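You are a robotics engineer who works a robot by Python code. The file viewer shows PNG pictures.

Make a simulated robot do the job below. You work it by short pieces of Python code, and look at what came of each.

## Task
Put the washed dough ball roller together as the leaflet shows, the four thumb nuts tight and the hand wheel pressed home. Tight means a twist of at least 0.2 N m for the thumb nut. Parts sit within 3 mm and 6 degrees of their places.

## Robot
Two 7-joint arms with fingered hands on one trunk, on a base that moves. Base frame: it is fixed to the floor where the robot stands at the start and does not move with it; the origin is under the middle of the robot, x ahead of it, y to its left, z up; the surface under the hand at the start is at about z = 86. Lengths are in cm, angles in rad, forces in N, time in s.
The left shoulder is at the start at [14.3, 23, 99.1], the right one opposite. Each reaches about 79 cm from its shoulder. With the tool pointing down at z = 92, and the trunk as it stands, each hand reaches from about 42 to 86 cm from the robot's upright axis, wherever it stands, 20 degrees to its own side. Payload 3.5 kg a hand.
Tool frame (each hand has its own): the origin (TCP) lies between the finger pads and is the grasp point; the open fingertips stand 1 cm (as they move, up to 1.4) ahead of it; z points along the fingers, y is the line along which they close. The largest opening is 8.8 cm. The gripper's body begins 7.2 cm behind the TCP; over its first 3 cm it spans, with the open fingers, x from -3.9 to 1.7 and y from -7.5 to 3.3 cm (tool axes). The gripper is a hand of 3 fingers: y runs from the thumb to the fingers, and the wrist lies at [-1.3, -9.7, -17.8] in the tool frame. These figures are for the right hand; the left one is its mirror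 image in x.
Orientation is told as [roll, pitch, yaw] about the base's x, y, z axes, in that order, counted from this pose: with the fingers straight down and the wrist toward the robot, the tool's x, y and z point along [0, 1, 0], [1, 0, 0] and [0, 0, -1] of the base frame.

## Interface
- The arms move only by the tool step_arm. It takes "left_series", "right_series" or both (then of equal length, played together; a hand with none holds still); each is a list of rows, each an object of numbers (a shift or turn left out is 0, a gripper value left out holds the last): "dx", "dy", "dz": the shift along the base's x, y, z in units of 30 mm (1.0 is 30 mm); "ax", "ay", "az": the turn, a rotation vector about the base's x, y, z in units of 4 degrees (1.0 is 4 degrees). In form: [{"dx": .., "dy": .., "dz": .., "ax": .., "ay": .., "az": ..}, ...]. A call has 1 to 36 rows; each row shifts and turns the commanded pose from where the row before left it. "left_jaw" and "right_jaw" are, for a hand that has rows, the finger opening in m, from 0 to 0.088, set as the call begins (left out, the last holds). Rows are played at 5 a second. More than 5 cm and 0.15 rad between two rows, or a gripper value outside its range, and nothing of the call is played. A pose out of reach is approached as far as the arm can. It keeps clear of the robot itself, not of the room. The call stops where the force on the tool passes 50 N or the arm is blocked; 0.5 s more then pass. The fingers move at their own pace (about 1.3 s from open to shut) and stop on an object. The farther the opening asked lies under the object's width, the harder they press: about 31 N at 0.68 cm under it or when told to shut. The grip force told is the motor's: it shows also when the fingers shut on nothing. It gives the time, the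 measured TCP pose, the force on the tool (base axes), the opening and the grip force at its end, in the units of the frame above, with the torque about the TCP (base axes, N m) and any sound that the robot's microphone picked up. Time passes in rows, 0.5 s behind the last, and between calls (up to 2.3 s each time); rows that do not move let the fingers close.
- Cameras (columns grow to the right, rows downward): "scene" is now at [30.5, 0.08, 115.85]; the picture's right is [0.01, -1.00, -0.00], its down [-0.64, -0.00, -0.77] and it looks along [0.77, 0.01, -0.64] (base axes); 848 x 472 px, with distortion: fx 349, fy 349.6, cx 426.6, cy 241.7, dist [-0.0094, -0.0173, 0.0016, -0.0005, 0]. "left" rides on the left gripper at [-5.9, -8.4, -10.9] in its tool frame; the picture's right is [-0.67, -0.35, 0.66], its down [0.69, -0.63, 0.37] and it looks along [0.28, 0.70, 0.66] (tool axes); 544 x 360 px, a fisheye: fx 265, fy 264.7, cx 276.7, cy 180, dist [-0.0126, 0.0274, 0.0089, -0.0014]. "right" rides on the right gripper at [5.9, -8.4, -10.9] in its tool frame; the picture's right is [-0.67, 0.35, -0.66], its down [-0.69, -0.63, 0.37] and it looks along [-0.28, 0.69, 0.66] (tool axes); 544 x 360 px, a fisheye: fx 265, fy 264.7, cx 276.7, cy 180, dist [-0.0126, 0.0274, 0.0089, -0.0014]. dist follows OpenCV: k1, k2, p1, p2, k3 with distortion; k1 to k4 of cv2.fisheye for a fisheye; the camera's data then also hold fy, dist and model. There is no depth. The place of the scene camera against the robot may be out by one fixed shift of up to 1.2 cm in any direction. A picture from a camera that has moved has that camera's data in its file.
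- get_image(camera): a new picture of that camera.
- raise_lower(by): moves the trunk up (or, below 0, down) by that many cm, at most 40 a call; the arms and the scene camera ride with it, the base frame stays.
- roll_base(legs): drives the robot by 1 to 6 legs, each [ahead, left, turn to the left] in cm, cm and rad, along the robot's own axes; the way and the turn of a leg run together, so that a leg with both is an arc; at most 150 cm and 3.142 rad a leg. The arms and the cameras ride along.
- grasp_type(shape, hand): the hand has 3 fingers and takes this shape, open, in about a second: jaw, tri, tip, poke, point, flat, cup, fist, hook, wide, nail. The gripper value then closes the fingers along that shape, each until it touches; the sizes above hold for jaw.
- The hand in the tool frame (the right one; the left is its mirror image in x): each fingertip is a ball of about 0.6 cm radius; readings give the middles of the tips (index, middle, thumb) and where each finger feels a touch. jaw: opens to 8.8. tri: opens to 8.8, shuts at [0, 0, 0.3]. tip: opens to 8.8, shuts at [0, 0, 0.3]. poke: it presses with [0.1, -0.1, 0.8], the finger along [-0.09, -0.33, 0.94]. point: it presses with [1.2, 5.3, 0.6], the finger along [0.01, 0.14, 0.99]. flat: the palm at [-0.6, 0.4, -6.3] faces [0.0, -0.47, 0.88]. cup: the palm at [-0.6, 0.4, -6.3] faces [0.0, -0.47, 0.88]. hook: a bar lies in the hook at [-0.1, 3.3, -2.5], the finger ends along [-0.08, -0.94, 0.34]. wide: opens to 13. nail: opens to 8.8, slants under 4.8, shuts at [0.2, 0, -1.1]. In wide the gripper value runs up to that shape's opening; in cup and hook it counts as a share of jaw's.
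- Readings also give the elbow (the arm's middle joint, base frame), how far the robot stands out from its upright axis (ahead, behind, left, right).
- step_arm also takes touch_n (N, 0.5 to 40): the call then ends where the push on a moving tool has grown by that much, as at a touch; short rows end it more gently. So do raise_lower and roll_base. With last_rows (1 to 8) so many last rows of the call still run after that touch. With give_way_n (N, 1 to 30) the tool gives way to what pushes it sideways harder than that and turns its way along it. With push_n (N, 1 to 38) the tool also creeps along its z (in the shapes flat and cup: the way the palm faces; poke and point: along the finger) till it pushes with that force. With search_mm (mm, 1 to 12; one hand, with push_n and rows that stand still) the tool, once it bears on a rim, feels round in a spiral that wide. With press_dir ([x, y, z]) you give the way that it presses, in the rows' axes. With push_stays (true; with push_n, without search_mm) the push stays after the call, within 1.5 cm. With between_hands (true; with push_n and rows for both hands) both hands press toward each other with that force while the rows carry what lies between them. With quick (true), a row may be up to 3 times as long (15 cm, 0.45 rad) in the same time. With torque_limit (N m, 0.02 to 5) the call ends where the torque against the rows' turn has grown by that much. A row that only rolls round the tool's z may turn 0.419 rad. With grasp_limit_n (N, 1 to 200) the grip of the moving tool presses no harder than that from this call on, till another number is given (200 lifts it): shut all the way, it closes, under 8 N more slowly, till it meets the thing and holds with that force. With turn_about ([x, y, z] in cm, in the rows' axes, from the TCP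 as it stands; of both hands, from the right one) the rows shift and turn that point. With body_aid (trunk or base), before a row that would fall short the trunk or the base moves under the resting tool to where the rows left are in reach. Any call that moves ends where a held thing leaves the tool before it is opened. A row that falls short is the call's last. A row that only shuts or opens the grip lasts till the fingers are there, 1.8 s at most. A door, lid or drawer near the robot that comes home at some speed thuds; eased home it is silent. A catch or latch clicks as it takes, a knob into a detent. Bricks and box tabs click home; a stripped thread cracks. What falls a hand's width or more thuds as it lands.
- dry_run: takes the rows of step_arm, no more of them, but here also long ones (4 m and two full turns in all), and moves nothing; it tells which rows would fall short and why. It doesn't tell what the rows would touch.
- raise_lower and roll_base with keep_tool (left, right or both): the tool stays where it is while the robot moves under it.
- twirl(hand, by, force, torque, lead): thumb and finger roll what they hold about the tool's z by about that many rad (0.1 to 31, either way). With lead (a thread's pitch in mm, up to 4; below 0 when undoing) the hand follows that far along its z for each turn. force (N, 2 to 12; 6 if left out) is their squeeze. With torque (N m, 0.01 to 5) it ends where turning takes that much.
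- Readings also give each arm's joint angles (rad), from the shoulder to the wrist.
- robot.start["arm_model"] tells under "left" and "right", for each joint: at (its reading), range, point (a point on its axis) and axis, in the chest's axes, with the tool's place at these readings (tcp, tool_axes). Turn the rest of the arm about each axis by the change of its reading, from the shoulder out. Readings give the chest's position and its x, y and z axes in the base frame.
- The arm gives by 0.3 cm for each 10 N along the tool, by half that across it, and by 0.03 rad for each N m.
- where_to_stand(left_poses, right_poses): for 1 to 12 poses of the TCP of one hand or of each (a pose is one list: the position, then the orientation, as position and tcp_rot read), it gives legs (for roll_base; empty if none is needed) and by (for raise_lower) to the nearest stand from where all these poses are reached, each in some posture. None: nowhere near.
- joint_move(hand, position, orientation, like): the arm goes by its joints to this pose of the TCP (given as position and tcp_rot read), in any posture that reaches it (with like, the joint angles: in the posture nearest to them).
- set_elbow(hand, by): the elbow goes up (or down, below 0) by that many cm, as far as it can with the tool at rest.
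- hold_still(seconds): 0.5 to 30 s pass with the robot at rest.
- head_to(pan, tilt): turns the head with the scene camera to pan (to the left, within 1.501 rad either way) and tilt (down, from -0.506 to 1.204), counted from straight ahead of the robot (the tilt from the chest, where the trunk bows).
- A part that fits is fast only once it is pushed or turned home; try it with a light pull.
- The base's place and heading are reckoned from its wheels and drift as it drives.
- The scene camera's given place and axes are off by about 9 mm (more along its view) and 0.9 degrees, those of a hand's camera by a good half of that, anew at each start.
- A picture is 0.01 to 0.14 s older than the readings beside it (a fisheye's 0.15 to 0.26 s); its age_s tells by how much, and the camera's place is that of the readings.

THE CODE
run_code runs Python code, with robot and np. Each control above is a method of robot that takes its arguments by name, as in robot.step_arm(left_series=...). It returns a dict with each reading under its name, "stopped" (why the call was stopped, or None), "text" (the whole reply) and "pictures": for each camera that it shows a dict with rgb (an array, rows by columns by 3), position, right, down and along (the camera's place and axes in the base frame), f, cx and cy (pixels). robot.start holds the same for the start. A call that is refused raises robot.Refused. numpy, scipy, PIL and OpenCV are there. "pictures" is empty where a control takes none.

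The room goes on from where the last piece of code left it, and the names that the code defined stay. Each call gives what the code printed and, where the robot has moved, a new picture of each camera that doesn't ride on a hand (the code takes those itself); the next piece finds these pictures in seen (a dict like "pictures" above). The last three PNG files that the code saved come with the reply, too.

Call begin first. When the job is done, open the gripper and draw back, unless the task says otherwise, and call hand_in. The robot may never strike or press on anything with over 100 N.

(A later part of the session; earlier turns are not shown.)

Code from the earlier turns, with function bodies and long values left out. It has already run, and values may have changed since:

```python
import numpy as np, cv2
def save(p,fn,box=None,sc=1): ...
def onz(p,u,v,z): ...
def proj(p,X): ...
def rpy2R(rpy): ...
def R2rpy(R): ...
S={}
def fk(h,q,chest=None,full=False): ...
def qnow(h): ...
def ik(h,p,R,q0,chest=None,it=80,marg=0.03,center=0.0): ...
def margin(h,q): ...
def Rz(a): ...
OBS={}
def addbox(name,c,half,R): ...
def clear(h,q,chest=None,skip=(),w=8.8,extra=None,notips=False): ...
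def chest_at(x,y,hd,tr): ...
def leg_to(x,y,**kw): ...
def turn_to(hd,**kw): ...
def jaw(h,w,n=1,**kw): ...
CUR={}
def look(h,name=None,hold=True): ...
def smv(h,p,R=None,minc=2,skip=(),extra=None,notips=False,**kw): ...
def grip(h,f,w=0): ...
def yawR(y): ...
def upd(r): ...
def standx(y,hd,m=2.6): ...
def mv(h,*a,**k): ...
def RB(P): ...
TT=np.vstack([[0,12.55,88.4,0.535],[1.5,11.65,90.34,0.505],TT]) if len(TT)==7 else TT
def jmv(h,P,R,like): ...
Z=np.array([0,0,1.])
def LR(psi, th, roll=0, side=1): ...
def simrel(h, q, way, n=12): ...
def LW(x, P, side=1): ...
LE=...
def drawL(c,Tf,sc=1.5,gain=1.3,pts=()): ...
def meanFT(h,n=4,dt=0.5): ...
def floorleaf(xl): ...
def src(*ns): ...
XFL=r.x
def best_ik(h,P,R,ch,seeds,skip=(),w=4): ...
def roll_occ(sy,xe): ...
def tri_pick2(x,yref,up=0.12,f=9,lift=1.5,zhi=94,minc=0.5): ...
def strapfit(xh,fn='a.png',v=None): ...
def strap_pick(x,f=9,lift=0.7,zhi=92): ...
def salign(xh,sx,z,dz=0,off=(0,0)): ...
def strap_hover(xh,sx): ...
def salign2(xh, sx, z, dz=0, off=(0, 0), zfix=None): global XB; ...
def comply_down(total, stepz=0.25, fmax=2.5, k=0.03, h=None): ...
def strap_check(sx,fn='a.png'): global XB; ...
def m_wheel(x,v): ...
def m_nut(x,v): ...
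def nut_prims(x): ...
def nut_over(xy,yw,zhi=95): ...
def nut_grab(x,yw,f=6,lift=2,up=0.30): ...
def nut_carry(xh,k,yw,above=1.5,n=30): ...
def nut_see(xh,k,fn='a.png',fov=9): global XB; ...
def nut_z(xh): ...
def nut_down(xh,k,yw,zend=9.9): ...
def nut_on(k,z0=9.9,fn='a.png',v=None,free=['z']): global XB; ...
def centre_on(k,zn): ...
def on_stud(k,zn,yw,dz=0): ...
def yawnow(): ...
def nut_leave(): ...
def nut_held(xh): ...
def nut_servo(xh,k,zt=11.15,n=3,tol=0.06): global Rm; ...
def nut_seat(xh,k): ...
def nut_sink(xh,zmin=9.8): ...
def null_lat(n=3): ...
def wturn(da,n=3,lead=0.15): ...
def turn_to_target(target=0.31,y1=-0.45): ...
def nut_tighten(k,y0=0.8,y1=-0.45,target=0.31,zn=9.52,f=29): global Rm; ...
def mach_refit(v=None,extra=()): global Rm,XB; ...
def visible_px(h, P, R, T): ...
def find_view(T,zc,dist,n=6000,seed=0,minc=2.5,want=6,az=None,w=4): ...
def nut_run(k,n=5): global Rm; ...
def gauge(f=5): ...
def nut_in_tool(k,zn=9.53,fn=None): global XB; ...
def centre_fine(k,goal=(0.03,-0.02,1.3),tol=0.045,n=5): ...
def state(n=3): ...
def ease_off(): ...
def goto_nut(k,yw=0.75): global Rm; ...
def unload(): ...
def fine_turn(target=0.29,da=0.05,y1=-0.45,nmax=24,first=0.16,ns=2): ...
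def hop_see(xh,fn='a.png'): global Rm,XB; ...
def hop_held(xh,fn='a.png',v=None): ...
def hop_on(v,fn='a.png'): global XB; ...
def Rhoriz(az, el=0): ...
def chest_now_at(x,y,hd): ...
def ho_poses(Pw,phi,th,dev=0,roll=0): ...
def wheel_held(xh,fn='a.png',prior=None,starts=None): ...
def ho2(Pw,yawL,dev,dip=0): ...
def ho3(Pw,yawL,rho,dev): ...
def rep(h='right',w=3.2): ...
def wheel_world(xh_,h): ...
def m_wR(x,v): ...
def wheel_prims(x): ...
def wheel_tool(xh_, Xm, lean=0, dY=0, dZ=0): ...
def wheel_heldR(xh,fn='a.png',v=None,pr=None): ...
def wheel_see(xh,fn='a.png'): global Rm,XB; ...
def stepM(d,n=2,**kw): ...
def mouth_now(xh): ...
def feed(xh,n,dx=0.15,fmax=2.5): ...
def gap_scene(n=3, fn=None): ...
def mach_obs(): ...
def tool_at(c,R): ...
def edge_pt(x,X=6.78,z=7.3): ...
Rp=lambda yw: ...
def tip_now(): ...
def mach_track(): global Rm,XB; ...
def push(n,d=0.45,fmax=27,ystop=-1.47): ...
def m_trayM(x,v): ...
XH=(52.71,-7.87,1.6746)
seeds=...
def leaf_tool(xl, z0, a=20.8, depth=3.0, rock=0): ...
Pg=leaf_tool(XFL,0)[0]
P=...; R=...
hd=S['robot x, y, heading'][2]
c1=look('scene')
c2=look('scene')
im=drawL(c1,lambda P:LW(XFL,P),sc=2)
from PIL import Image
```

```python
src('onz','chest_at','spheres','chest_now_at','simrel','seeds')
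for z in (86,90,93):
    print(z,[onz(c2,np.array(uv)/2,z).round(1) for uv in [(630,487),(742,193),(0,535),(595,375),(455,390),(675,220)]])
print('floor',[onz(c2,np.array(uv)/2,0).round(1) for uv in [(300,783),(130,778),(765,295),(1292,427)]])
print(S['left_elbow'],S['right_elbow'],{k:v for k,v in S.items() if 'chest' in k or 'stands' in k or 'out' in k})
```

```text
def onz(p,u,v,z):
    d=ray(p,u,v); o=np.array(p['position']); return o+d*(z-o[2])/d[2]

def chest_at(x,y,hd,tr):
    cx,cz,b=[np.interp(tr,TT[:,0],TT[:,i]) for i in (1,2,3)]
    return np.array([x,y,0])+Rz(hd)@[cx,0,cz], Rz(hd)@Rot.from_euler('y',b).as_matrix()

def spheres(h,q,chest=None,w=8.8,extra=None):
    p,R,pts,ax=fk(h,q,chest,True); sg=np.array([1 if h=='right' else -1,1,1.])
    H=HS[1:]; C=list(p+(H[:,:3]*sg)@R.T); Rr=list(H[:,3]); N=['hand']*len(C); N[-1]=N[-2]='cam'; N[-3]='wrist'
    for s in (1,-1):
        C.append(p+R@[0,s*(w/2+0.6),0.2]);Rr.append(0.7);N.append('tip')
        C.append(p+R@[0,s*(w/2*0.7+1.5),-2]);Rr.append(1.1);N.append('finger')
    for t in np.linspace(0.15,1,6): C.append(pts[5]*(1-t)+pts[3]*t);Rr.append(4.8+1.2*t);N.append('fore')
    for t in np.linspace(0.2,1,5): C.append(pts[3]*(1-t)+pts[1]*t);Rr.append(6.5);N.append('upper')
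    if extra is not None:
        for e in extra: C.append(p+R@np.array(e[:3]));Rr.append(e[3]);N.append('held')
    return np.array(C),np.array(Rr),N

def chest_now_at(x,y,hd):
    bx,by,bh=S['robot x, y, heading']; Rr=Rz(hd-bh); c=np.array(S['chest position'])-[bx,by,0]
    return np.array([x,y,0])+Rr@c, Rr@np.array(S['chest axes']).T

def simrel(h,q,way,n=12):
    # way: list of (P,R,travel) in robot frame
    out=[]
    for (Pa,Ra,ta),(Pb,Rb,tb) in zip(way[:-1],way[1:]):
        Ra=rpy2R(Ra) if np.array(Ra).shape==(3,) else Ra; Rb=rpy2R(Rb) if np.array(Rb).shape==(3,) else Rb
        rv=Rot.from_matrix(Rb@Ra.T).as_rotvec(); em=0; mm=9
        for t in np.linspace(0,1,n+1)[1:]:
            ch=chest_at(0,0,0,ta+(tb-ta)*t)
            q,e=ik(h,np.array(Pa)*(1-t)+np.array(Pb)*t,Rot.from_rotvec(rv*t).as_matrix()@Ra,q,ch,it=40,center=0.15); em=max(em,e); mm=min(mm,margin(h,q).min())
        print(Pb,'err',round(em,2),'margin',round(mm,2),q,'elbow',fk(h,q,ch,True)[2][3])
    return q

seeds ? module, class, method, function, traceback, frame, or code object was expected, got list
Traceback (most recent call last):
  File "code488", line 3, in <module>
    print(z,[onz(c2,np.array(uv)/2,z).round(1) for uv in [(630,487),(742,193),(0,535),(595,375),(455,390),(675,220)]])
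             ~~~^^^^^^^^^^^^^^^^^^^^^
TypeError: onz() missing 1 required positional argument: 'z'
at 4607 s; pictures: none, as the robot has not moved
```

```python
for z in (86,90,93):
    print(z,[onz(c2,uv[0]/2,uv[1]/2,z).round(1) for uv in [(630,487),(742,193),(0,535),(595,375),(455,390),(675,220)]])
print('floor',[onz(c2,uv[0]/2,uv[1]/2,0).round(1) for uv in [(300,783),(130,778),(765,295),(1292,427)]])
print(S['left_elbow'],S['right_elbow'],{k:v for k,v in S.items() if 'chest' in k or 'stands' in k or 'out' in k})
print(TT)
print(S['text'] if 'text' in S else '')
```

```text
86 [array([-54.9, -28. ,  86. ]), array([-120.2,  -36.8,   86. ]), array([ -43.1, -118.8,   86. ]), array([-72.9, -41.1,  86. ]), array([-70.4, -60.5,  86. ]), array([-112.4,  -46. ,   86. ])]
90 [array([-51.4, -24.6,  90. ]), array([-111.1,  -32.6,   90. ]), array([ -40.6, -107.6,   90. ]), array([-67.9, -36.6,  90. ]), array([-65.6, -54.4,  90. ]), array([-104. ,  -41.1,   90. ])]
93 [array([-48.7, -22.1,  93. ]), array([-104.3,  -29.5,   93. ]), array([-38.7, -99.3,  93. ]), array([-64.1, -33.2,  93. ]), array([-62. , -49.7,  93. ]), array([-97.7, -37.4,  93. ])]
floor [array([ -40.1, -144.1,    0. ]), array([ -32.7, -195.2,    0. ]), array([-227.2,  -88.3,    0. ]), array([-157.2,   72.8,    0. ])]
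[-56.67, 9.62, 119.15] [35.34, 43.39, 122.16] {'stands out': [58.0, 25.3, 56.7, 54.4], 'chest position': [-3.2, 7.6, 112.65], 'chest axes': [[-0.3122, 0.935, -0.1683], [-0.9485, -0.3167, -0.0001], [-0.0534, 0.1596, 0.9857]], "left joints allow a turn about the tool's z of": [1.396, -1.745], "right joints allow a turn about the tool's z of": [1.92, -1.396], 'right hand out of reach, approached as far as the arm can': 'row 1'}
[[  0.    12.55  88.4    0.54]
 [  1.5   11.65  90.34   0.51]
 [  7.5    8.3   97.93   0.38]
 [ 13.5    5.1  104.99   0.27]
 [ 19.5    2.25 111.7    0.18]
 [ 25.5    0.36 117.76   0.11]
 [ 33.5   -1.9  126.19   0.04]
 [ 39.4   -2.6  131.9    0.02]
 [ 43.5   -2.9  136.07   0.  ]]
time_s: 4606.8
left_position: [-39.58, 41.06, 109.99]
left_tcp_rot: [-0.002, 0.004, 1.693]
left_ft_force: [-0.5, 0.1, -0.8]
left_mean force: [0.23, -0.42, 0.25]
left_ft_torque: [0.01, -0.01, 0.03]
left_gripper_width: 7.21
left_gripper_force: 0.0
left_shape: tri
left_fingertips: [[-0.82, 4.25, 0.27], [0.64, 4.28, 0.33], [0.01, -4.41, 0.17]]
left_joint angles: [1.363, 1.532, -0.651, 2.21, 2.009, -1.703, 1.389]
left_elbow: [-56.67, 9.62, 119.15]
right_position: [3.87, 62.82, 111.95]
right_tcp_rot: [-0.003, 0.001, 2.087]
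right_ft_force: [-1.3, 0.0, 0.2]
right_mean force: [0.36, -0.29, 0.15]
right_ft_torque: [-0.02, -0.01, 0.0]
right_gripper_width: 4.08
right_gripper_force: 0.1
right_shape: tri
right_fingertips: [[0.67, 2.7, 0.28], [-0.63, 2.62, 0.34], [-0.06, -2.71, 0.34]]
right_joint angles: [1.684, 1.452, -1.03, 1.929, 1.97, -1.578, 1.203]
right_elbow: [35.34, 43.39, 122.16]
trunk travel left (down, up): [-20.4, 25.0]
robot x, y, heading: [-2.25, 5.44, 1.891]
stands out: [58.0, 25.3, 56.7, 54.4]
chest position: [-3.2, 7.6, 112.65]
chest axes: [[-0.3122, 0.935, -0.1683], [-0.9485, -0.3167, -0.0001], [-0.0534, 0.1596, 0.9857]]
head pan, tilt: [1.452, 0.799]
at 4607 s; pictures: none, as the robot has not moved
```

```python
Rp=Rz(0.128)
cn=np.array([-50.5,-24,0])
addbox('pen',cn+Rp@[-33,-70,45.5],[33,70,45.5],Rp)
addbox('penitems',cn+Rp@[-35,-72,100],[30,68,9],Rp)
floorleaf(XFL)
rng=np.random.default_rng(1)
am=robot.start['arm_model']['left']; 
print([j['range'] for j in am['joints']] if 'joints' in am else am.keys())
for P,rpy in [((42,24,98),(0,-1.0,0.0)),((40,22,100),(0,-1.3,0)),((45,24,95),(0,-0.8,0)),((45,24,105),(0,-1.3,0)),((45,24,110),(0,0,-0.198))]:
    ch=chest_at(0,0,0,20.3); res=[]
    for i in range(14):
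        s=qnow('left')+rng.normal(0,0.7,7)
        q,e=ik('left',np.array(P,float),rpy2R(rpy),s,ch,it=60,center=0.2)
        if e<0.15: res.append((round(float(margin('left',q).min()),2),q.round(2),fk('left',q,ch,True)[2][3].round(0)))
    res.sort(key=lambda r:-r[0]); print(P,rpy)
    for r in res[:3]: print('   ',r)
```

```text
dict_keys(['at', 'range', 'point', 'axis', 'slides', 'tcp', 'tool_axes'])
(42, 24, 98) (0, -1.0, 0.0)
(40, 22, 100) (0, -1.3, 0)
(45, 24, 95) (0, -0.8, 0)
(45, 24, 105) (0, -1.3, 0)
(45, 24, 110) (0, 0, -0.198)
    (0.33, array([ 1.1 ,  1.23, -0.23,  2.18,  2.1 , -2.19,  1.58]), array([ 25.,  48., 111.]))
    (0.33, array([ 1.11,  1.25, -0.25,  2.18,  2.09, -2.15,  1.56]), array([ 25.,  48., 112.]))
    (0.33, array([ 1.16,  1.34, -0.34,  2.18,  2.06, -2.02,  1.5 ]), array([ 24.,  49., 114.]))
at 4607 s; pictures: none, as the robot has not moved
```

```python
print(np.array(am['range']).round(2)); print(np.array(am['axis']).round(2)); print(np.array(am['point']).round(1), am['at'])
ch=chest_at(0,0,0,20.3)
for P,rpy in [((55,24,95),(0,-0.6,0.0)),((55,24,85),(0,-0.6,0)),((50,24,80),(0,-0.5,0)),((45,24,75),(0,0,0)),((50,24,85),(0,0,0)),((52,20,92),(0.5,-0.5,0)),((52,20,92),(-0.5,-0.5,0)),((58,24,100),(0,-1.0,0))]:
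    res=[]
    for i in range(14):
        s=np.array([0.6,0.6,-0.5,1.6,1.5,-0.8,0.5])+rng.normal(0,0.7,7)
        q,e=ik('left',np.array(P,float),rpy2R(rpy),s,ch,it=60,center=0.2)
        if e<0.15: res.append((round(float(margin('left',q).min()),2),q.round(2),fk('left',q,ch,True)[2][3].round(0)))
    res.sort(key=lambda r:-r[0]); print(P,rpy)
    for r in res[:2]: print('   ',r)
```

```text
[[-1.15  2.97]
 [-0.4   2.57]
 [-2.57  2.57]
 [ 0.03  2.51]
 [-2.86  2.86]
 [-2.86  2.86]
 [-3.    3.  ]]
[[ 0.   -0.96 -0.3 ]
 [-0.75 -0.2   0.63]
 [-0.28 -0.77 -0.58]
 [ 0.95 -0.13 -0.3 ]
 [-0.03  0.88 -0.48]
 [-0.85  0.3  -0.44]
 [-0.86 -0.    0.51]]
[[ 3.6 17.3  0. ]
 [ 4.9 23.   3.3]
 [ 7.4 29.9  8.6]
 [13.8 44.2 22.9]
 [15.1 37.6 29.7]
 [15.7 20.6 39.1]
 [20.4 20.6 36.3]] [2.41972, 1.42297, -1.06343, 1.96175, 2.5323, -2.24903, 1.92213]
(55, 24, 95) (0, -0.6, 0.0)
    (0.3, array([ 0.46,  0.7 , -0.22,  2.21,  0.48, -1.39,  1.11]), array([18., 42., 90.]))
    (0.3, array([ 0.43,  0.13,  0.11,  2.21,  0.47, -1.45,  0.49]), array([17., 27., 84.]))
(55, 24, 85) (0, -0.6, 0)
    (0.47, array([ 0.25,  0.37, -0.13,  2.04,  0.21, -1.01,  0.72]), array([12., 34., 84.]))
    (0.47, array([ 0.24,  0.09,  0.06,  2.04,  0.29, -1.  ,  0.33]), array([11., 26., 82.]))
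(50, 24, 80) (0, -0.5, 0)
    (0.42, array([ 0.08,  0.28, -0.11,  2.09,  0.22, -1.  ,  0.6 ]), array([ 6., 32., 83.]))
    (0.42, array([ 0.08,  0.14, -0.03,  2.09,  0.27, -1.  ,  0.42]), array([ 6., 28., 82.]))
(45, 24, 75) (0, 0, 0)
    (0.45, array([ 0.18,  0.34, -0.13,  2.06,  0.66, -1.66,  0.82]), array([ 9., 34., 83.]))
    (0.45, array([ 0.23,  0.57, -0.29,  2.07,  0.72, -1.6 ,  1.04]), array([11., 39., 86.]))
(50, 24, 85) (0, 0, 0)
    (0.45, array([ 0.49,  0.08,  0.16,  2.06,  0.79, -2.14,  0.75]), array([18., 25., 84.]))
    (0.45, array([ 0.48,  0.1 ,  0.14,  2.06,  0.8 , -2.14,  0.77]), array([18., 26., 84.]))
(52, 20, 92) (0.5, -0.5, 0)
    (0.37, array([ 0.42,  0.03, -0.29,  2.14, -0.22, -1.68,  0.66]), array([16., 23., 83.]))
    (0.37, array([ 0.42,  0.04, -0.3 ,  2.14, -0.22, -1.68,  0.66]), array([16., 23., 83.]))
(52, 20, 92) (-0.5, -0.5, 0)
    (0.35, array([ 0.33,  0.88, -0.24,  2.16,  0.74, -0.85,  1.13]), array([14., 46., 93.]))
    (0.35, array([ 0.31,  0.78, -0.17,  2.16,  0.8 , -0.91,  1.01]), array([14., 44., 91.]))
(58, 24, 100) (0, -1.0, 0)
    (0.37, array([ 0.4 ,  0.06,  0.14,  2.14,  0.26, -0.83,  0.21]), array([16., 25., 83.]))
    (0.37, array([ 0.41, -0.  ,  0.18,  2.14,  0.3 , -0.84,  0.12]), array([16., 23., 83.]))
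at 4607 s; pictures: none, as the robot has not moved
```

```python
def R2W(P,R):
    bx,by,bh=S['robot x, y, heading']; return np.array([bx,by,0])+Rz(bh)@np.array(P,float), Rz(bh)@(rpy2R(R) if np.array(R).shape==(3,) else R)
def jpath(h,q1,n=10,**k):
    q0=qnow(h); return [(fk(h,q0+(q1-q0)*t)[0].round(0).tolist(),clear(h,q0+(q1-q0)*t,**k)) for t in np.linspace(0,1,n+1)]
P,R=R2W((55,24,85),(0,-0.6,0))
q1,e=ik('left',P,R,np.array([0.24,0.15,0.03,2.04,0.29,-1.0,0.4]),None,it=60,center=0.1); print(q1,e)
pp=jpath('left',q1)
for r in pp: print(r)
if min(r[1][0] for r in pp)>10:
    jmv('left',P,R,q1); rep('left')
```

```text
[ 0.23  0.2  -0.03  2.05  0.25 -1.    0.49] 4.3323868665613395e-14
([-39.0, 41.0, 110.0], (32.1, 'penitems', 'upper'))
([-38.0, 44.0, 108.0], (33.3, 'penitems', 'upper'))
([-36.0, 47.0, 106.0], (34.3, 'penitems', 'upper'))
([-35.0, 49.0, 104.0], (34.0, 'pen', 'upper'))
([-34.0, 51.0, 102.0], (33.2, 'pen', 'upper'))
([-33.0, 53.0, 101.0], (32.3, 'pen', 'upper'))
([-34.0, 54.0, 99.0], (31.2, 'pen', 'upper'))
([-35.0, 54.0, 96.0], (30.3, 'pen', 'upper'))
([-37.0, 54.0, 93.0], (29.3, 'pen', 'upper'))
([-40.0, 53.0, 89.0], (28.7, 'pen', 'upper'))
([-42.0, 50.0, 85.0], (28.5, 'pen', 'upper'))
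 l p [-42.45, 50.13, 85.01] r [0.005, -0.6, 1.888] F [-0.1, -0.3, 0.2] T [0.01, 0.01, 0.03] w 7.22 g 0.1 
[ 0.22  0.2  -0.03  2.07  0.25 -1.01  0.49]
[-42.45  50.13  85.01] [ 0.22  0.2  -0.03  2.07  0.25 -1.01  0.49] [-34.12, 6.23, 82.74] (28.3, 'pen', 'upper')
at 4610 s; pictures: scene
```

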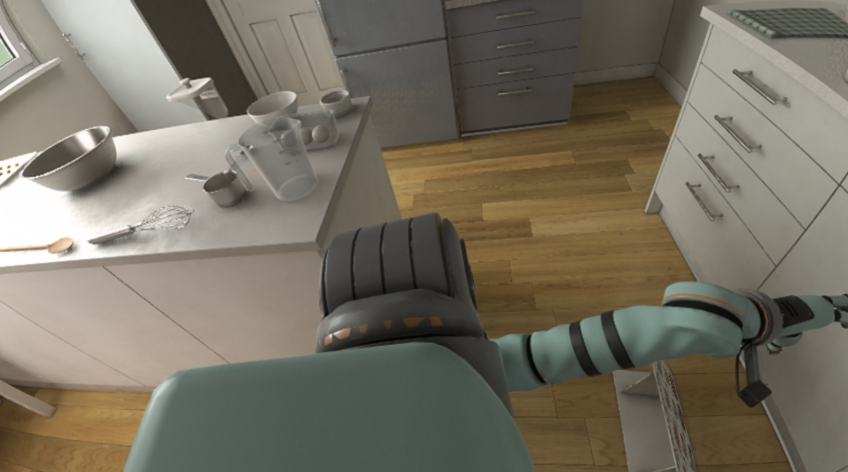

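```python
def basepath(way,n=8,extra=None,skip=()):
    out=[]
    for a,b in zip(way[:-1],way[1:]):
        m={'left':(99,),'right':(99,)}
        for t in np.linspace(0,1,n+1):
            x=np.array(a)*(1-t)+np.array(b)*t; ch=chest_now_at(*x)
            for h in m:
                c=clear(h,qnow(h),ch,w=S[h+'_gripper_width'],extra=extra if h=='right' else None,skip=skip)
                if c[0]<m[h][0]: m[h]=c
        print(b,m); out.append(min(m['left'][0],m['right'][0]))
    return min(out)
b0=tuple(S['robot x, y, heading'])
m=basepath([b0,(b0[0],b0[1],2.75),(-10,14,2.75)])
if m>8:
    turn_to(2.75); leg_to(-10,14); CUR.clear()
    upd(robot.head_to(pan=-0.3,tilt=0.85))
print(S['robot x, y, heading']); rep('left'); rep('right')
```

```text
(-2.25, 5.44, 2.75) {'left': (14.4, 'pen', 'fore'), 'right': (26.1, 'pole', 'fore')}
(-10, 14, 2.75) {'left': (14.4, 'pen', 'fore'), 'right': (35.0, 'cab', 'fore')}
[-9.94, 14.0, 2.749]
[-69.75  13.03  84.98] [ 0.22  0.2  -0.03  2.07  0.25 -1.01  0.49] [-30.98, -9.48, 82.64] (17.4, 'pen', 'fore')
[-49.16  56.3  111.98] [ 1.69  1.45 -1.03  1.93  1.97 -1.58  1.2 ] [-14.06, 67.45, 122.08] (34.9, 'cab', 'fore')
at 4616 s; pictures: scene
```

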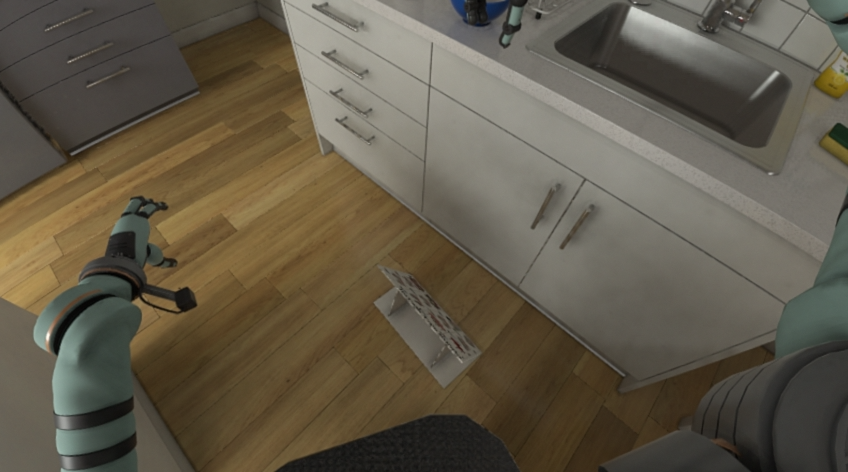

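```python
c3=seen['scene']
Pg,Rg=leaf_tool(XFL,0); print(Pg,R2rpy(Rg))
for st in [(-20,14.5,2.75),(-18,18,2.75),(-16,20,2.75),(-15,20.7,2.9)]:
    Prf=Rz(-st[2])@(Pg-[st[0],st[1],0]); Rrf=Rz(-st[2])@Rg
    print(st,'rf',Prf,R2rpy(Rrf))
    q,e=ik('right',Pg,Rg,np.array([1.0,0.7,-1.3,1.2,1.2,-0.9,-0.8]),chest_at(*st,0),it=60,center=0.2)
    print('  ',q,e,margin('right',q).min(),clear('right',q,chest_at(*st,0),skip=('fsheet',)),fk('right',q,chest_at(*st,0),True)[2][3])
st=(-18,18,2.75); Prf=Rz(-st[2])@(Pg-[st[0],st[1],0]); Rrf=Rz(-st[2])@Rg
q,e=ik('right',Prf,Rrf,np.array([1.0,0.7,-1.3,1.2,1.2,-0.9,-0.8]),chest_at(0,0,0,0),it=60,center=0.2)
Ph,Rh=leaf_tool(XFL,0,rock=0.29); Rh=Rz(-st[2])@Rh
q2=simrel('right',q,[(Prf,Rrf,0),((54,-22,45),Rrf,0),((54,-22,65),Rrf,20.3),((54,-22,75),Rrf,20.3)])
print('carry'); q3=simrel('right',q,[(Prf,Rrf,0),((54,-25,28),Rh,0),((54,-22,45),Rh,0),((54,-22,88),Rh,43),((54,-22,110),Rh,43),((54,-22,128),Rh,43)])
Pt,Rt=leaf_tool(XH,86.03,rock=0.29); print(Pt,R2rpy(Rt))
```

```text
[-53.41  52.87  23.46] [ 0.    0.52 -1.55]
(-20, 14.5, 2.75) rf [ 45.52 -22.72  23.46] [0.   0.52 1.98]
   [ 0.99  0.7  -1.27  1.2   1.23 -0.94 -0.89] 4.54602319597225e-14 1.0965678879428002 (12.3, 'fh0', 'tip') [-36.15  61.09  63.87]
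(-18, 18, 2.75) rf [ 46.03 -18.72  23.46] [0.   0.52 1.98]
   [ 1.02  0.6  -1.28  1.16  1.21 -0.98 -0.83] 5.6618102816469494e-14 1.0055570341665883 (12.3, 'fh0', 'tip') [-35.94  62.41  63.04]
(-16, 20, 2.75) rf [ 47.12 -16.11  23.46] [0.   0.52 1.98]
   [ 1.06  0.53 -1.27  1.08  1.22 -1.   -0.82] 7.470623412965728e-14 0.9292858774670976 (12.3, 'fh0', 'tip') [-35.6   62.5   62.66]
(-15, 20.7, 2.9) rf [ 44.99 -22.05  23.46] [0.   0.52 1.83]
   [ 0.97  0.69 -1.25  1.21  1.19 -0.94 -0.72] 5.911309977716131e-14 1.0878470608862754 (12.3, 'fh0', 'tip') [-37.56  64.16  63.55]
(54, -22, 45) err 0.0 margin 0.81 [ 1.22  0.99 -1.05  1.71  1.63 -1.51 -0.59] elbow [ 37.41 -42.35  73.17]
(54, -22, 65) err 0.0 margin 0.87 [ 1.01  0.54 -1.03  0.94  1.63 -1.45 -1.06] elbow [ 30.99 -32.71  95.92]
(54, -22, 75) err 0.0 margin 0.94 [ 1.07  0.71 -0.96  1.27  1.78 -1.71 -0.79] elbow [ 31.41 -36.86  99.69]
carry
(54, -25, 28) err 0.0 margin 0.81 [ 1.04  0.64 -0.83  0.84  1.78 -1.26 -1.52] elbow [ 34.83 -35.24  64.49]
(54, -22, 45) err 0.0 margin 0.91 [ 1.05  0.96 -0.76  1.58  1.88 -1.55 -0.89] elbow [ 34.62 -42.99  70.57]
(54, -22, 88) err 3.14 margin 0.31 [ 0.92  0.24 -0.17  0.36  1.26 -1.67 -1.52] elbow [ 27.9  -26.2  120.37]
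(54, -22, 110) err 2.37 margin 0.17 [ 1.02  0.45 -0.32  0.9   1.98 -2.37 -0.74] elbow [ 29.34 -31.24 124.9 ]
(54, -22, 128) err 0.0 margin 0.21 [ 1.44  0.72 -0.8   0.87  2.65 -2.43 -0.52] elbow [ 31.02 -34.   138.74]
[ 56.99  13.49 112.45] [0.   0.23 0.1 ]
at 4616 s; pictures: none, as the robot has not moved
```

```python
P,R=R2W((54,-22,75),Rrf)
q1,e=ik('right',P,R,q2,None,it=60,center=0.1); print(q1,e)
pp=jpath('right',q1)
for r in pp: print(r)
if min(r[1][0] for r in pp)>10:
    jmv('right',P,R,q1); rep('right')
```

```text
[ 1.06  0.72 -0.96  1.28  1.78 -1.71 -0.78] 4.24062225922291e-14
([-49.0, 56.0, 112.0], (34.9, 'cab', 'fore'))
([-50.0, 57.0, 109.0], (33.6, 'cab', 'fore'))
([-51.0, 57.0, 106.0], (32.3, 'cab', 'fore'))
([-52.0, 58.0, 103.0], (30.9, 'cab', 'fore'))
([-53.0, 58.0, 99.0], (29.5, 'cab', 'fore'))
([-53.0, 58.0, 95.0], (28.0, 'cab', 'tip'))
([-53.0, 58.0, 92.0], (26.7, 'cab', 'tip'))
([-53.0, 58.0, 88.0], (26.3, 'cab', 'tip'))
([-53.0, 57.0, 83.0], (26.1, 'cab', 'fore'))
([-52.0, 56.0, 79.0], (26.1, 'cab', 'fore'))
([-51.0, 55.0, 75.0], (26.6, 'cab', 'fore'))
 r p [-51.3, 54.97, 74.9] r [0.005, 0.521, -1.55] F [0.1, -0.7, -0.2] T [-0.01, -0.01, 0.02] w 4.08 g 0.1 
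[ 1.07  0.75 -0.99  1.32  1.8  -1.69 -0.77]
[-51.3   54.97  74.9 ] [ 1.07  0.75 -0.99  1.32  1.8  -1.69 -0.77] [-24.78, 60.78, 100.12] (26.3, 'cab', 'fore')
at 4618 s; pictures: scene
```

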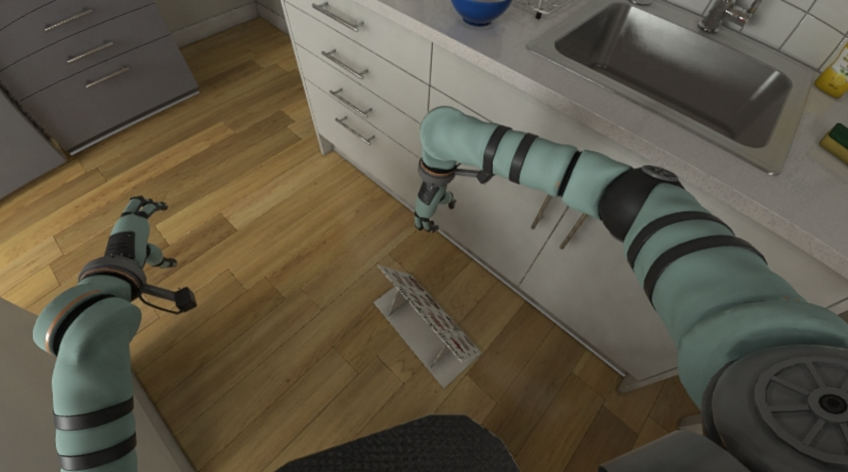

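```python
for by in (-10,-10.4):
    r=upd(robot.raise_lower(by=by)); CUR.clear(); print(r['stopped'],S['trunk travel left (down, up)'],S['stands out']); rep('left'); rep('right')
    if r['stopped'] or clear('left',qnow('left'))[0]<8: break
```

```text
None [-10.4, 35.1] [60.2, 26.2, 32.8, 48.5]
[-69.56  12.79  75.24] [ 0.26  0.13  0.05  2.27  0.31 -1.12  0.42] [-31.3, -7.14, 70.18] (18.4, 'pen', 'fore')
[-51.36  54.93  65.28] [ 1.17  0.93 -0.99  1.61  1.82 -1.69 -0.6 ] [-26.3, 65.36, 89.82] (20.1, 'cab', 'fore')
None [0.0, 45.5] [60.3, 26.2, 40.6, 51.3]
[-69.78  12.99  64.8 ] [ 0.35  0.38  0.01  2.52  0.31 -1.29  0.75] [-36.86, -12.36, 58.03] (12.2, 'pen', 'fore')
[-51.24  54.91  54.86] [ 1.37  1.17 -1.01  1.94  1.87 -1.67 -0.42] [-28.61, 69.97, 79.06] (15.1, 'cab', 'fore')
at 4622 s; pictures: scene
```

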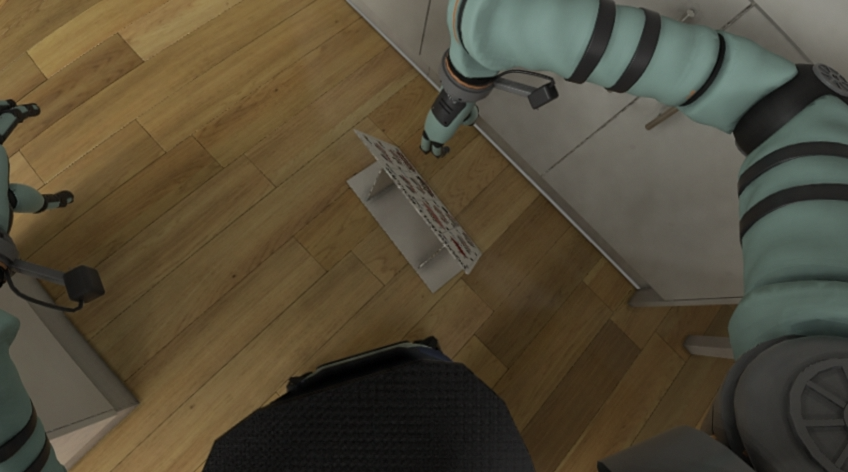

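```python
c4=seen['scene']; print('pen corner',onz(c4,137,405,0),onz(c4,48,462,0),'cab foot',onz(c4,637,290,0),onz(c4,350,3,0))
P,R=R2W((47,-19,43),Rrf)
smv('right',P,R,minc=5); rep('right')
b0=tuple(S['robot x, y, heading'])
m=basepath([b0,(-18,18,2.75)])
if m>7:
    leg_to(-18,18); CUR.clear()
print(S['robot x, y, heading']); rep('left'); rep('right')
c5=look('scene'); r5=look('right')
Image.fromarray(drawL(c5,lambda P:LW(XFL,P),sc=2)).save('a.png')
Image.fromarray(drawL(r5,lambda P:LW(XFL,P),sc=2.5)).save('b.png')
```

```text
pen corner [-54.59 -29.41   0.  ] [-55.82 -53.6    0.  ] cab foot [ 5.52 98.87  0.  ] [-124.97   80.79    0.  ]
 r p [-46.44, 49.54, 42.75] r [0.006, 0.52, -1.559] F [-0.6, 0.1, 0.2] T [0.0, 0.01, -0.01] w 4.08 g 0.0 
[-46.44  49.54  42.75] [ 1.14  0.99 -1.12  1.93  1.46 -1.49 -0.36] [-27.04, 67.29, 71.64] (15.2, 'fsheet', 'tip')
(-18, 18, 2.75) {'left': (10.8, 'pen', 'fore'), 'right': (13.0, 'cab', 'fore')}
[-17.93, 18.01, 2.756]
[-77.93  16.88  64.62] [ 0.35  0.38  0.01  2.52  0.32 -1.29  0.75] [-44.4, -8.19, 57.95] (10.7, 'pen', 'fore')
[-54.51  53.55  42.88] [ 1.13  0.99 -1.12  1.93  1.46 -1.49 -0.36] [-34.8, 71.28, 71.1] (13.1, 'cab', 'fore')
at 4627 s; pictures: scene, a.png, b.png
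```

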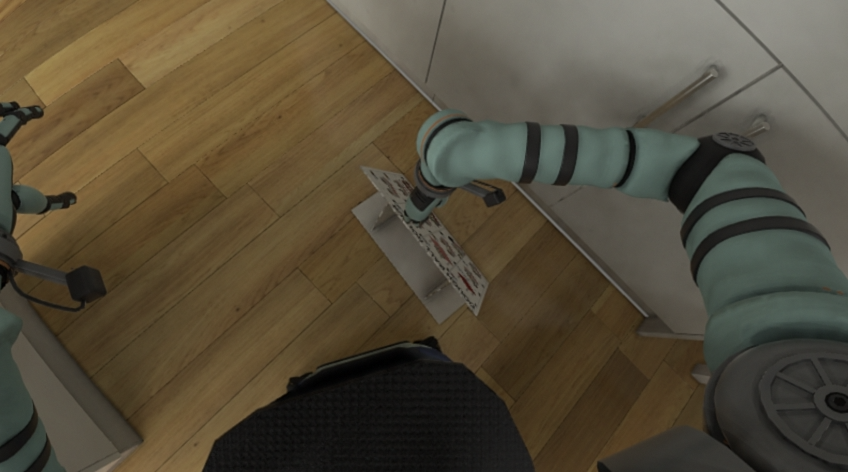

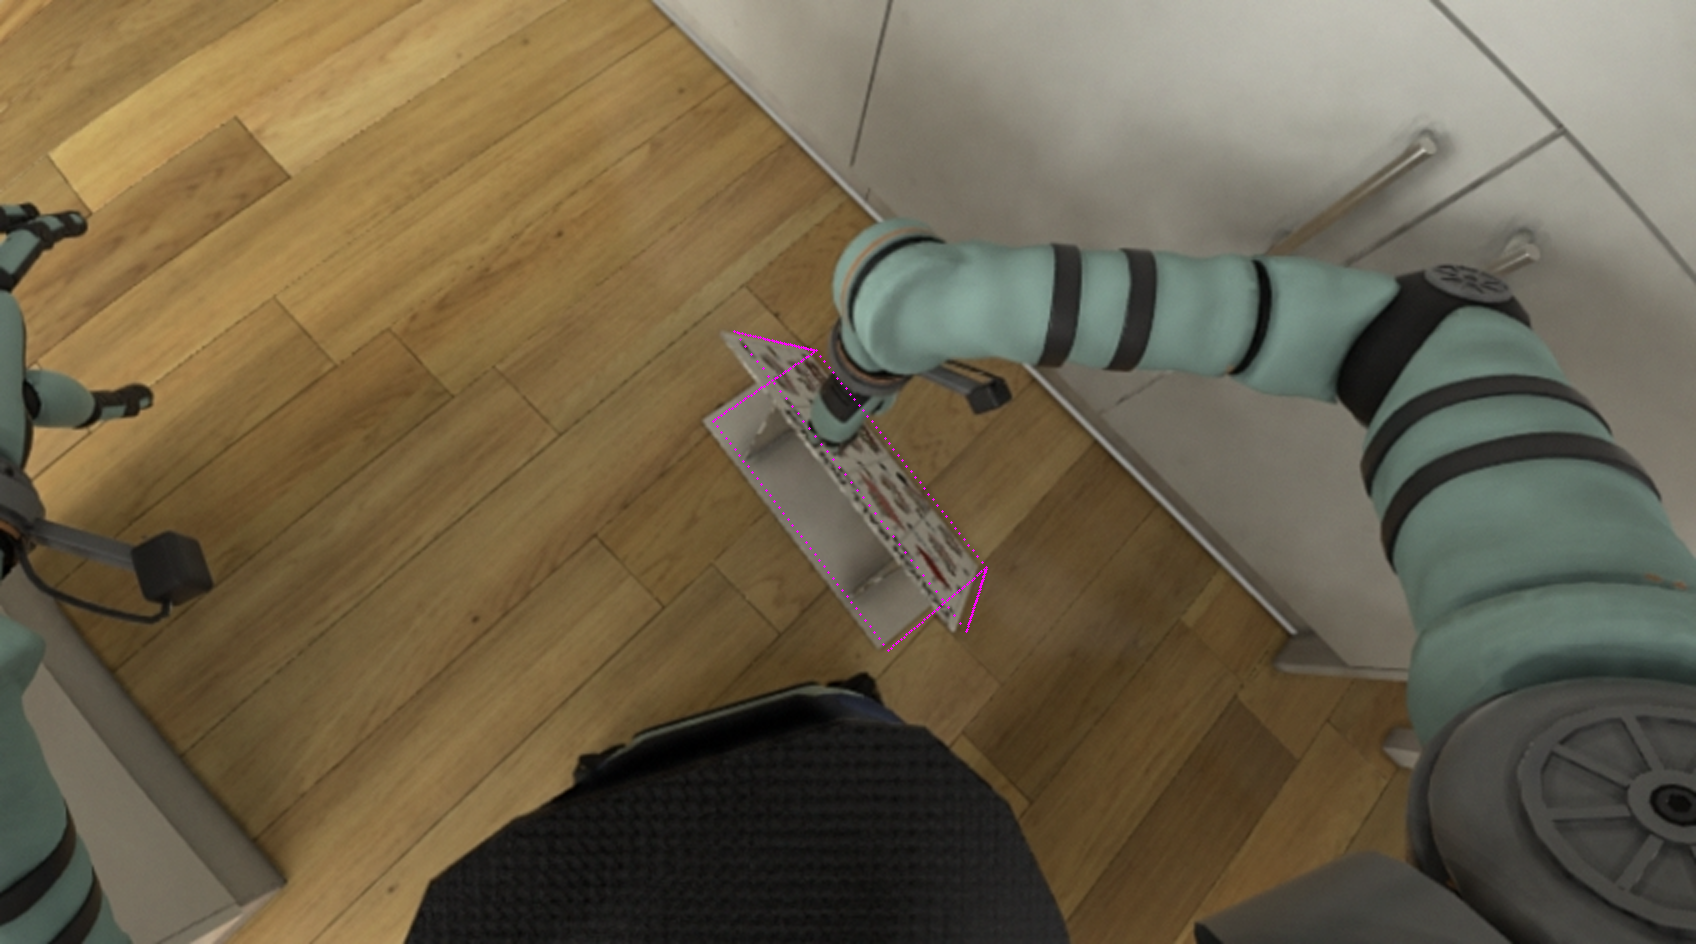

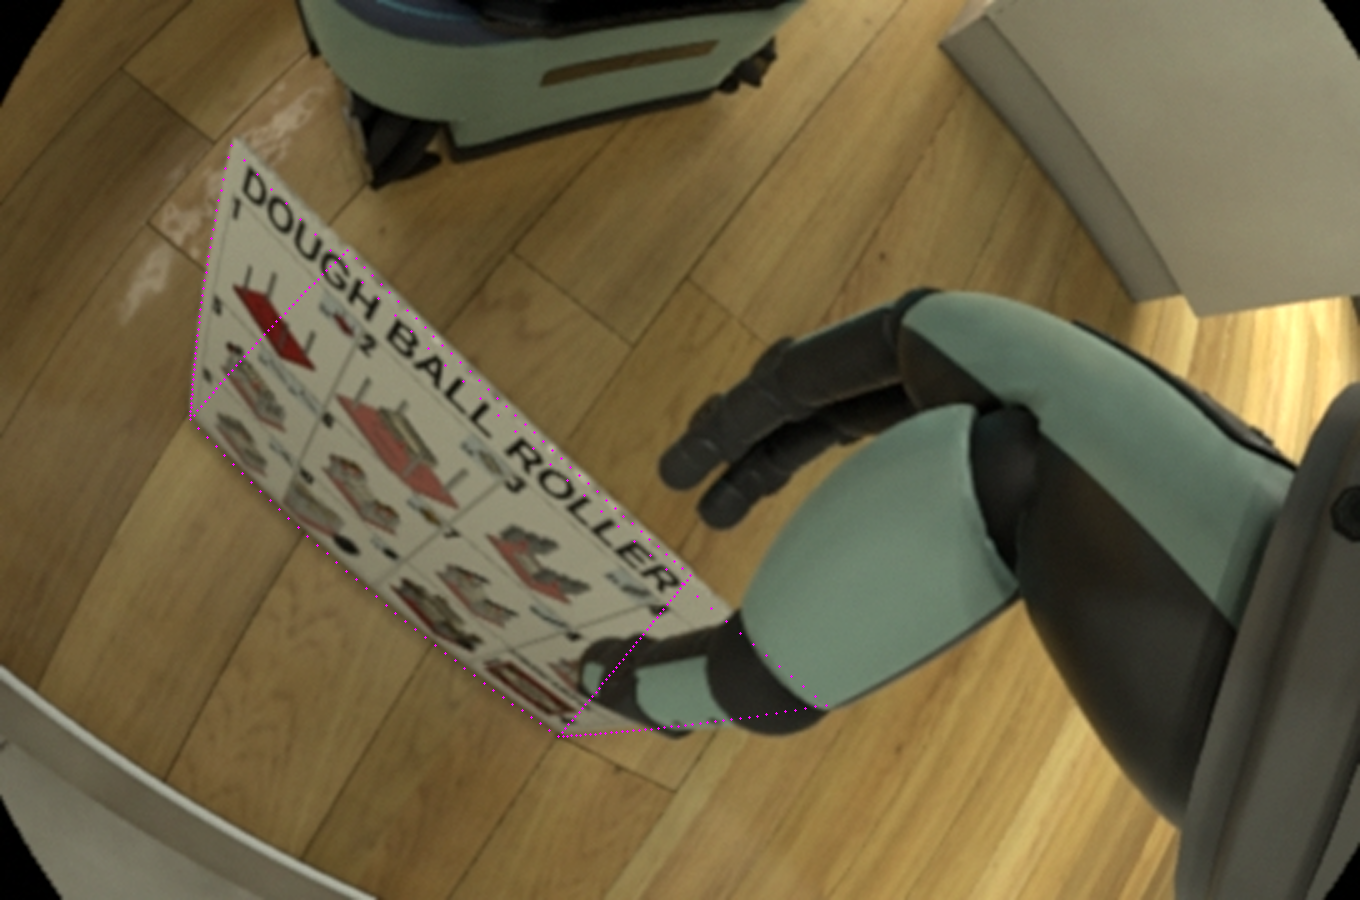

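```python
from scipy.optimize import least_squares
def u(p,s): return (np.array(p,float)+.5)/s-.5
obs=[(r5,(42,15,26.3),u((235,139),2.5),1),(r5,(42,0,0),u((190,416),2.5),1),(r5,(0,0,0),u((562,733),2.5),1),
     (c5,(0,15,26.3),u((722,333),2),.4),(c5,(42,15,26.3),u((956,634),2),.4),(c5,(0,19.3,0),u((703,421),2),.4),(c5,(42,19.3,0),u((884,650),2),.4),(c5,(42,0,0),u((985,566),2),.4)]
r=least_squares(lambda x:np.concatenate([w*(proj(c,LW(x,P))[0]-uv) for c,P,uv,w in obs]),XFL); print(r.x,r.fun.round(1))
XFL=r.x.copy(); floorleaf(XFL)
Pg,Rg=leaf_tool(XFL,0); print(Pg,R2rpy(Rg))
jaw('right',5.0)
Pp,_=leaf_tool(XFL,0,depth=-4.5)
smv('right',Pp,Rg,minc=2); rep('right')
r6=look('right'); c6=look('scene')
Image.fromarray(drawL(r6,lambda P:LW(XFL,P),sc=2.5,pts=[Pg])).save('b.png')
```

```text
[-74.44  65.73   0.02] [ 0.3  0.3  1.1  0.1  0.2 -0.5  1.6  0.3  1.6 -0.1  1.4  0.4  0.5  0.4 -0.1  0.5]
[-53.36  52.41  23.46] [ 0.    0.52 -1.55]
 r p [-52.98, 48.74, 30.06] r [0.004, 0.522, -1.551] F [-0.3, -0.7, -0.5] T [-0.01, -0.04, 0.02] w 4.94 g 0.0 
[-52.98  48.74  30.06] [ 1.    0.7  -1.21  1.55  1.15 -1.27 -0.5 ] [-35.03, 64.62, 63.79] (4.1, 'fsheet', 'tip')
at 4631 s; pictures: scene, b.png
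```

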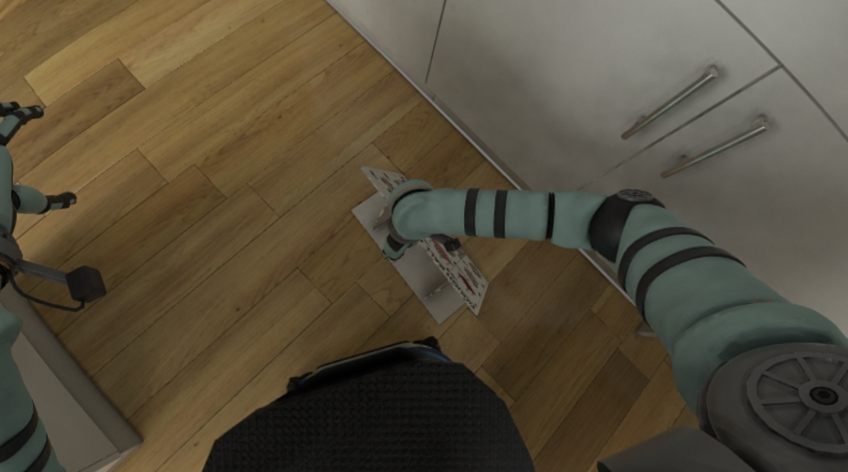

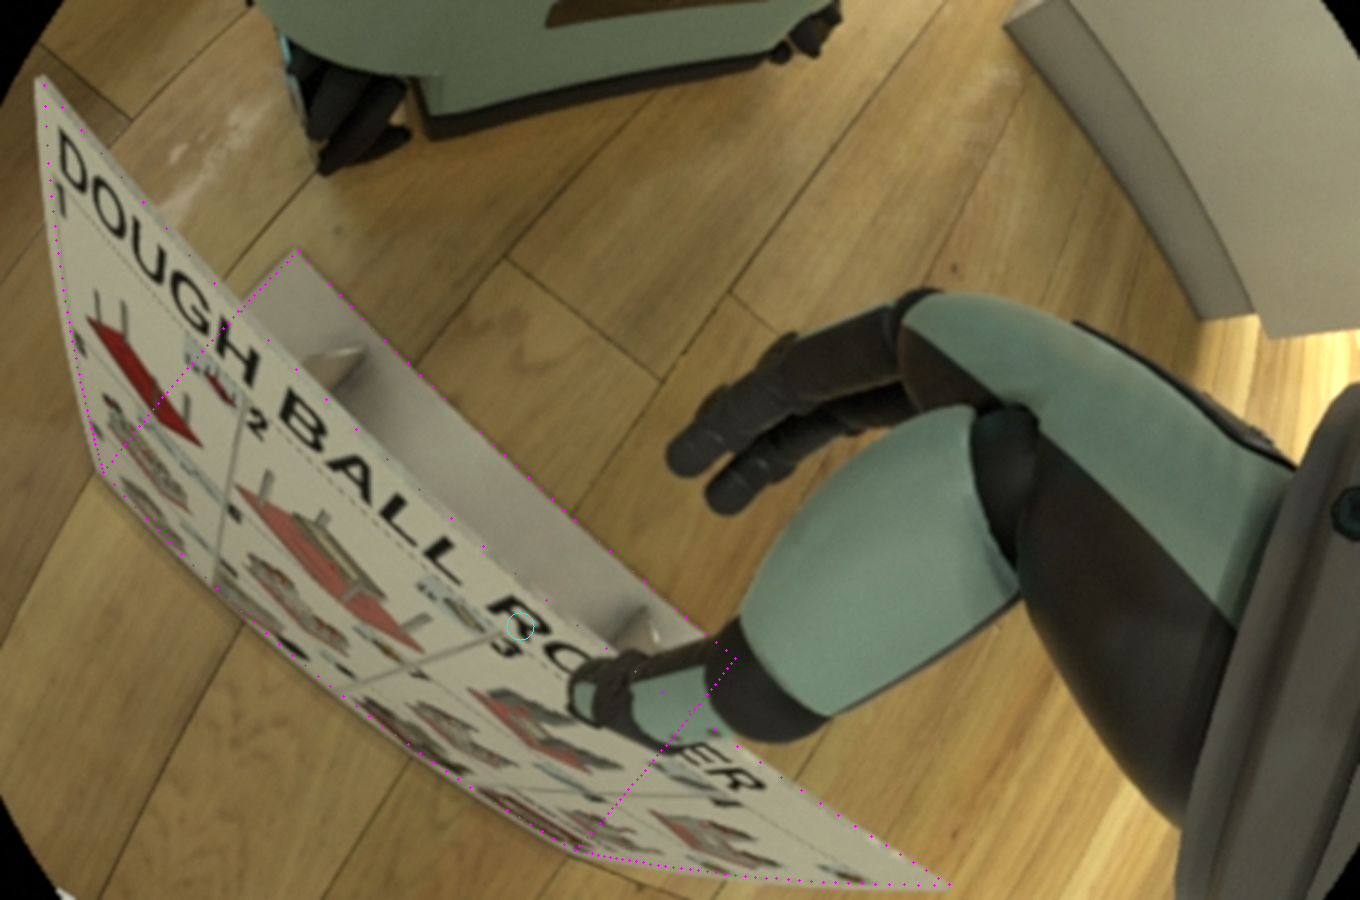

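```python
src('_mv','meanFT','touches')
r=mv('right',Pg,Rg,touch_n=3); print(r['stopped'])
F0=meanFT('right') if False else None
upd(robot.hold_still(seconds=0.6)); print(S['right_mean force'],S.get('right_touch'))
r7=look('right')
Image.fromarray(drawL(r7,lambda P:LW(XFL,P),sc=2.5,pts=[Pg])).save('b.png')
```

```text
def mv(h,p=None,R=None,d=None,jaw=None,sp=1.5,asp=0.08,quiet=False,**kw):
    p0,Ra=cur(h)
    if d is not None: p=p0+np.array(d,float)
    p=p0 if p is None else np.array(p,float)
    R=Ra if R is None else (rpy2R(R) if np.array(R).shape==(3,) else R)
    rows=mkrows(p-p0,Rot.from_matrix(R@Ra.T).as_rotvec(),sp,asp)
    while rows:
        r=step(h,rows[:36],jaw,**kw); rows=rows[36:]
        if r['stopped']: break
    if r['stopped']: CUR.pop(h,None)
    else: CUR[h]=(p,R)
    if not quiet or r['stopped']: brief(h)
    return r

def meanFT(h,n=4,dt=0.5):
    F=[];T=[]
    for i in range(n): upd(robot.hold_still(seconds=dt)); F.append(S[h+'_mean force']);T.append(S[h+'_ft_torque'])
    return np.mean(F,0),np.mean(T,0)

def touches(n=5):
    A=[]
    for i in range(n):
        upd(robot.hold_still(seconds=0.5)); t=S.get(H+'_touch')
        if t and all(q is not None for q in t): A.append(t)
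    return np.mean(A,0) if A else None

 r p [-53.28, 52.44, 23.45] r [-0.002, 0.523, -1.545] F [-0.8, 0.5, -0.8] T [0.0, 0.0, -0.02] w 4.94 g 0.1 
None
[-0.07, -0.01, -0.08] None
at 4636 s; pictures: scene, b.png
```

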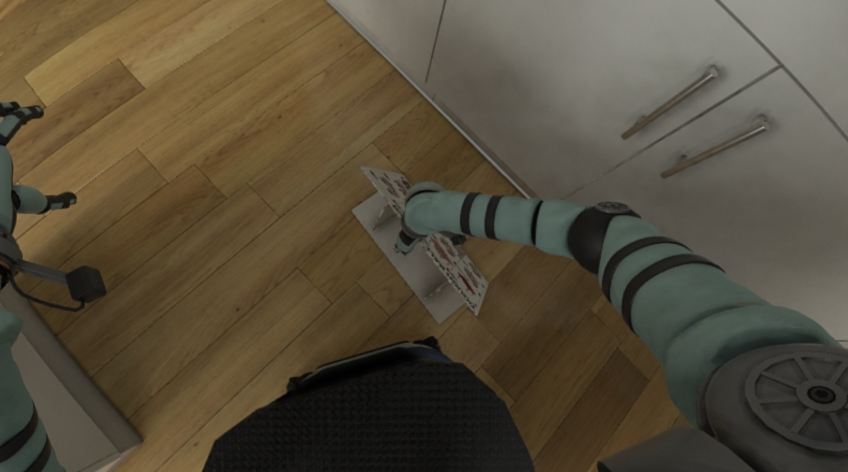

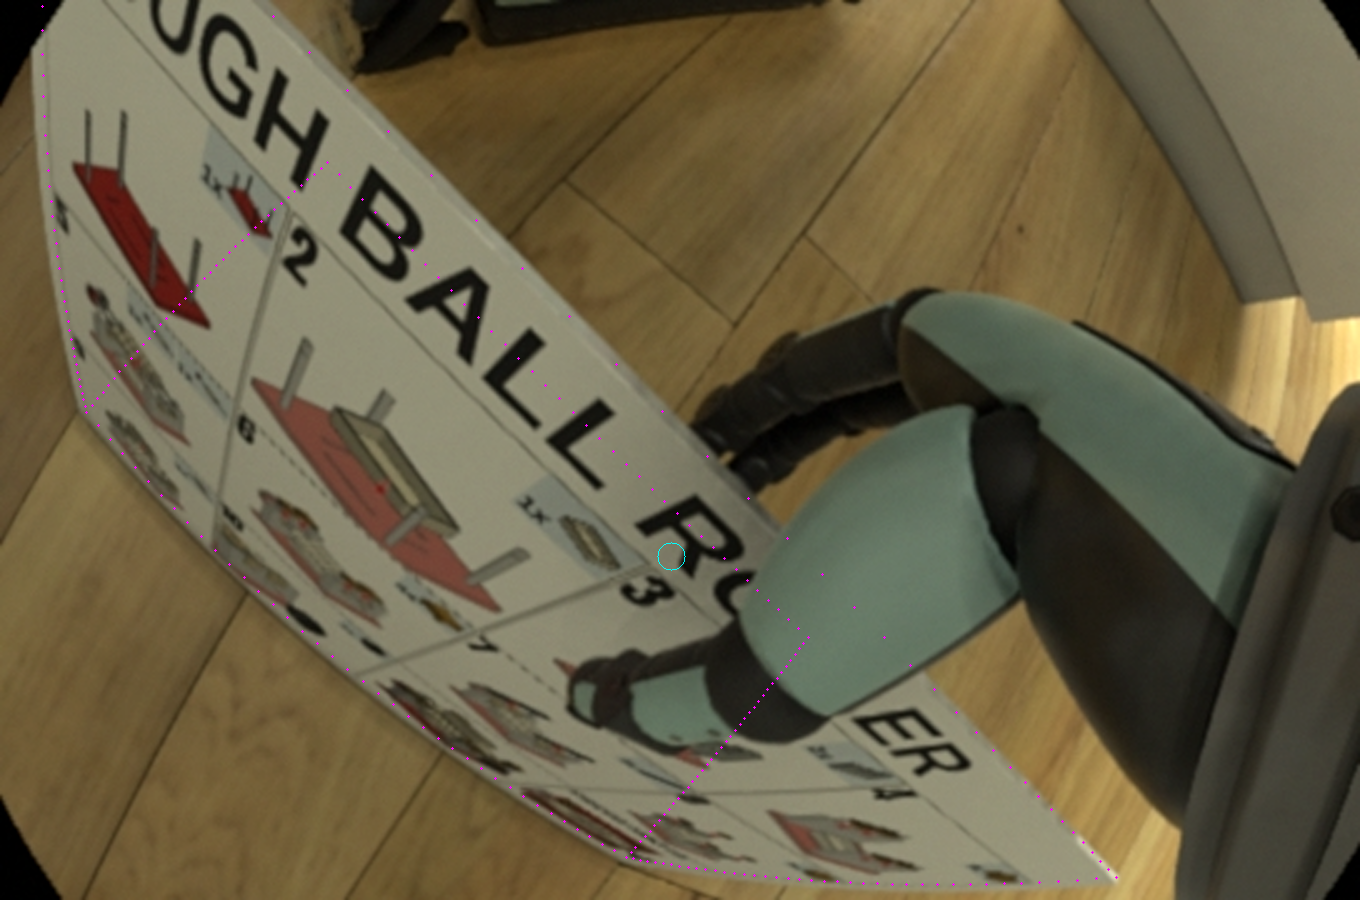

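```python
jaw('right',1.8,n=2)
grip('right',6); print(S['right_mean force'],S.get('right_touch'))
grip('right',24); print(S['right_mean force'],S.get('right_touch'))
r8=look('right')
Image.fromarray(drawL(r8,lambda P:LW(XFL,P),sc=2.5,pts=[Pg])).save('b.png')
```

```text
r p [-53.28, 52.48, 23.49] r [-0.002, 0.525, -1.545] F [-0.1, 2.5, 1.5] T [0.03, 0.03, 0.0] w 0.01 g 5.8 
   tips [[0.68, 0.36, 0.32], [-0.74, 0.4, 0.29], [0.02, -0.85, 0.31]]
[0.1, 1.29, 1.86] [[0.72, -0.1, 0.38], [-0.7, -0.2, 0.31], [0.07, -0.45, 0.3]]
 r p [-53.27, 52.46, 23.47] r [-0.002, 0.523, -1.545] F [0.7, 1.1, 0.7] T [0.0, -0.03, 0.03] w 0.01 g 23.8 
   tips [[0.69, 0.37, 0.26], [-0.89, 0.27, 0.31], [0.04, -0.6, 0.17]]
[0.51, 1.12, 0.98] [[0.71, 0.03, 0.24], [-0.95, -0.01, 0.18], [-0.01, -0.25, 0.21]]
at 4642 s; pictures: scene, b.png
```

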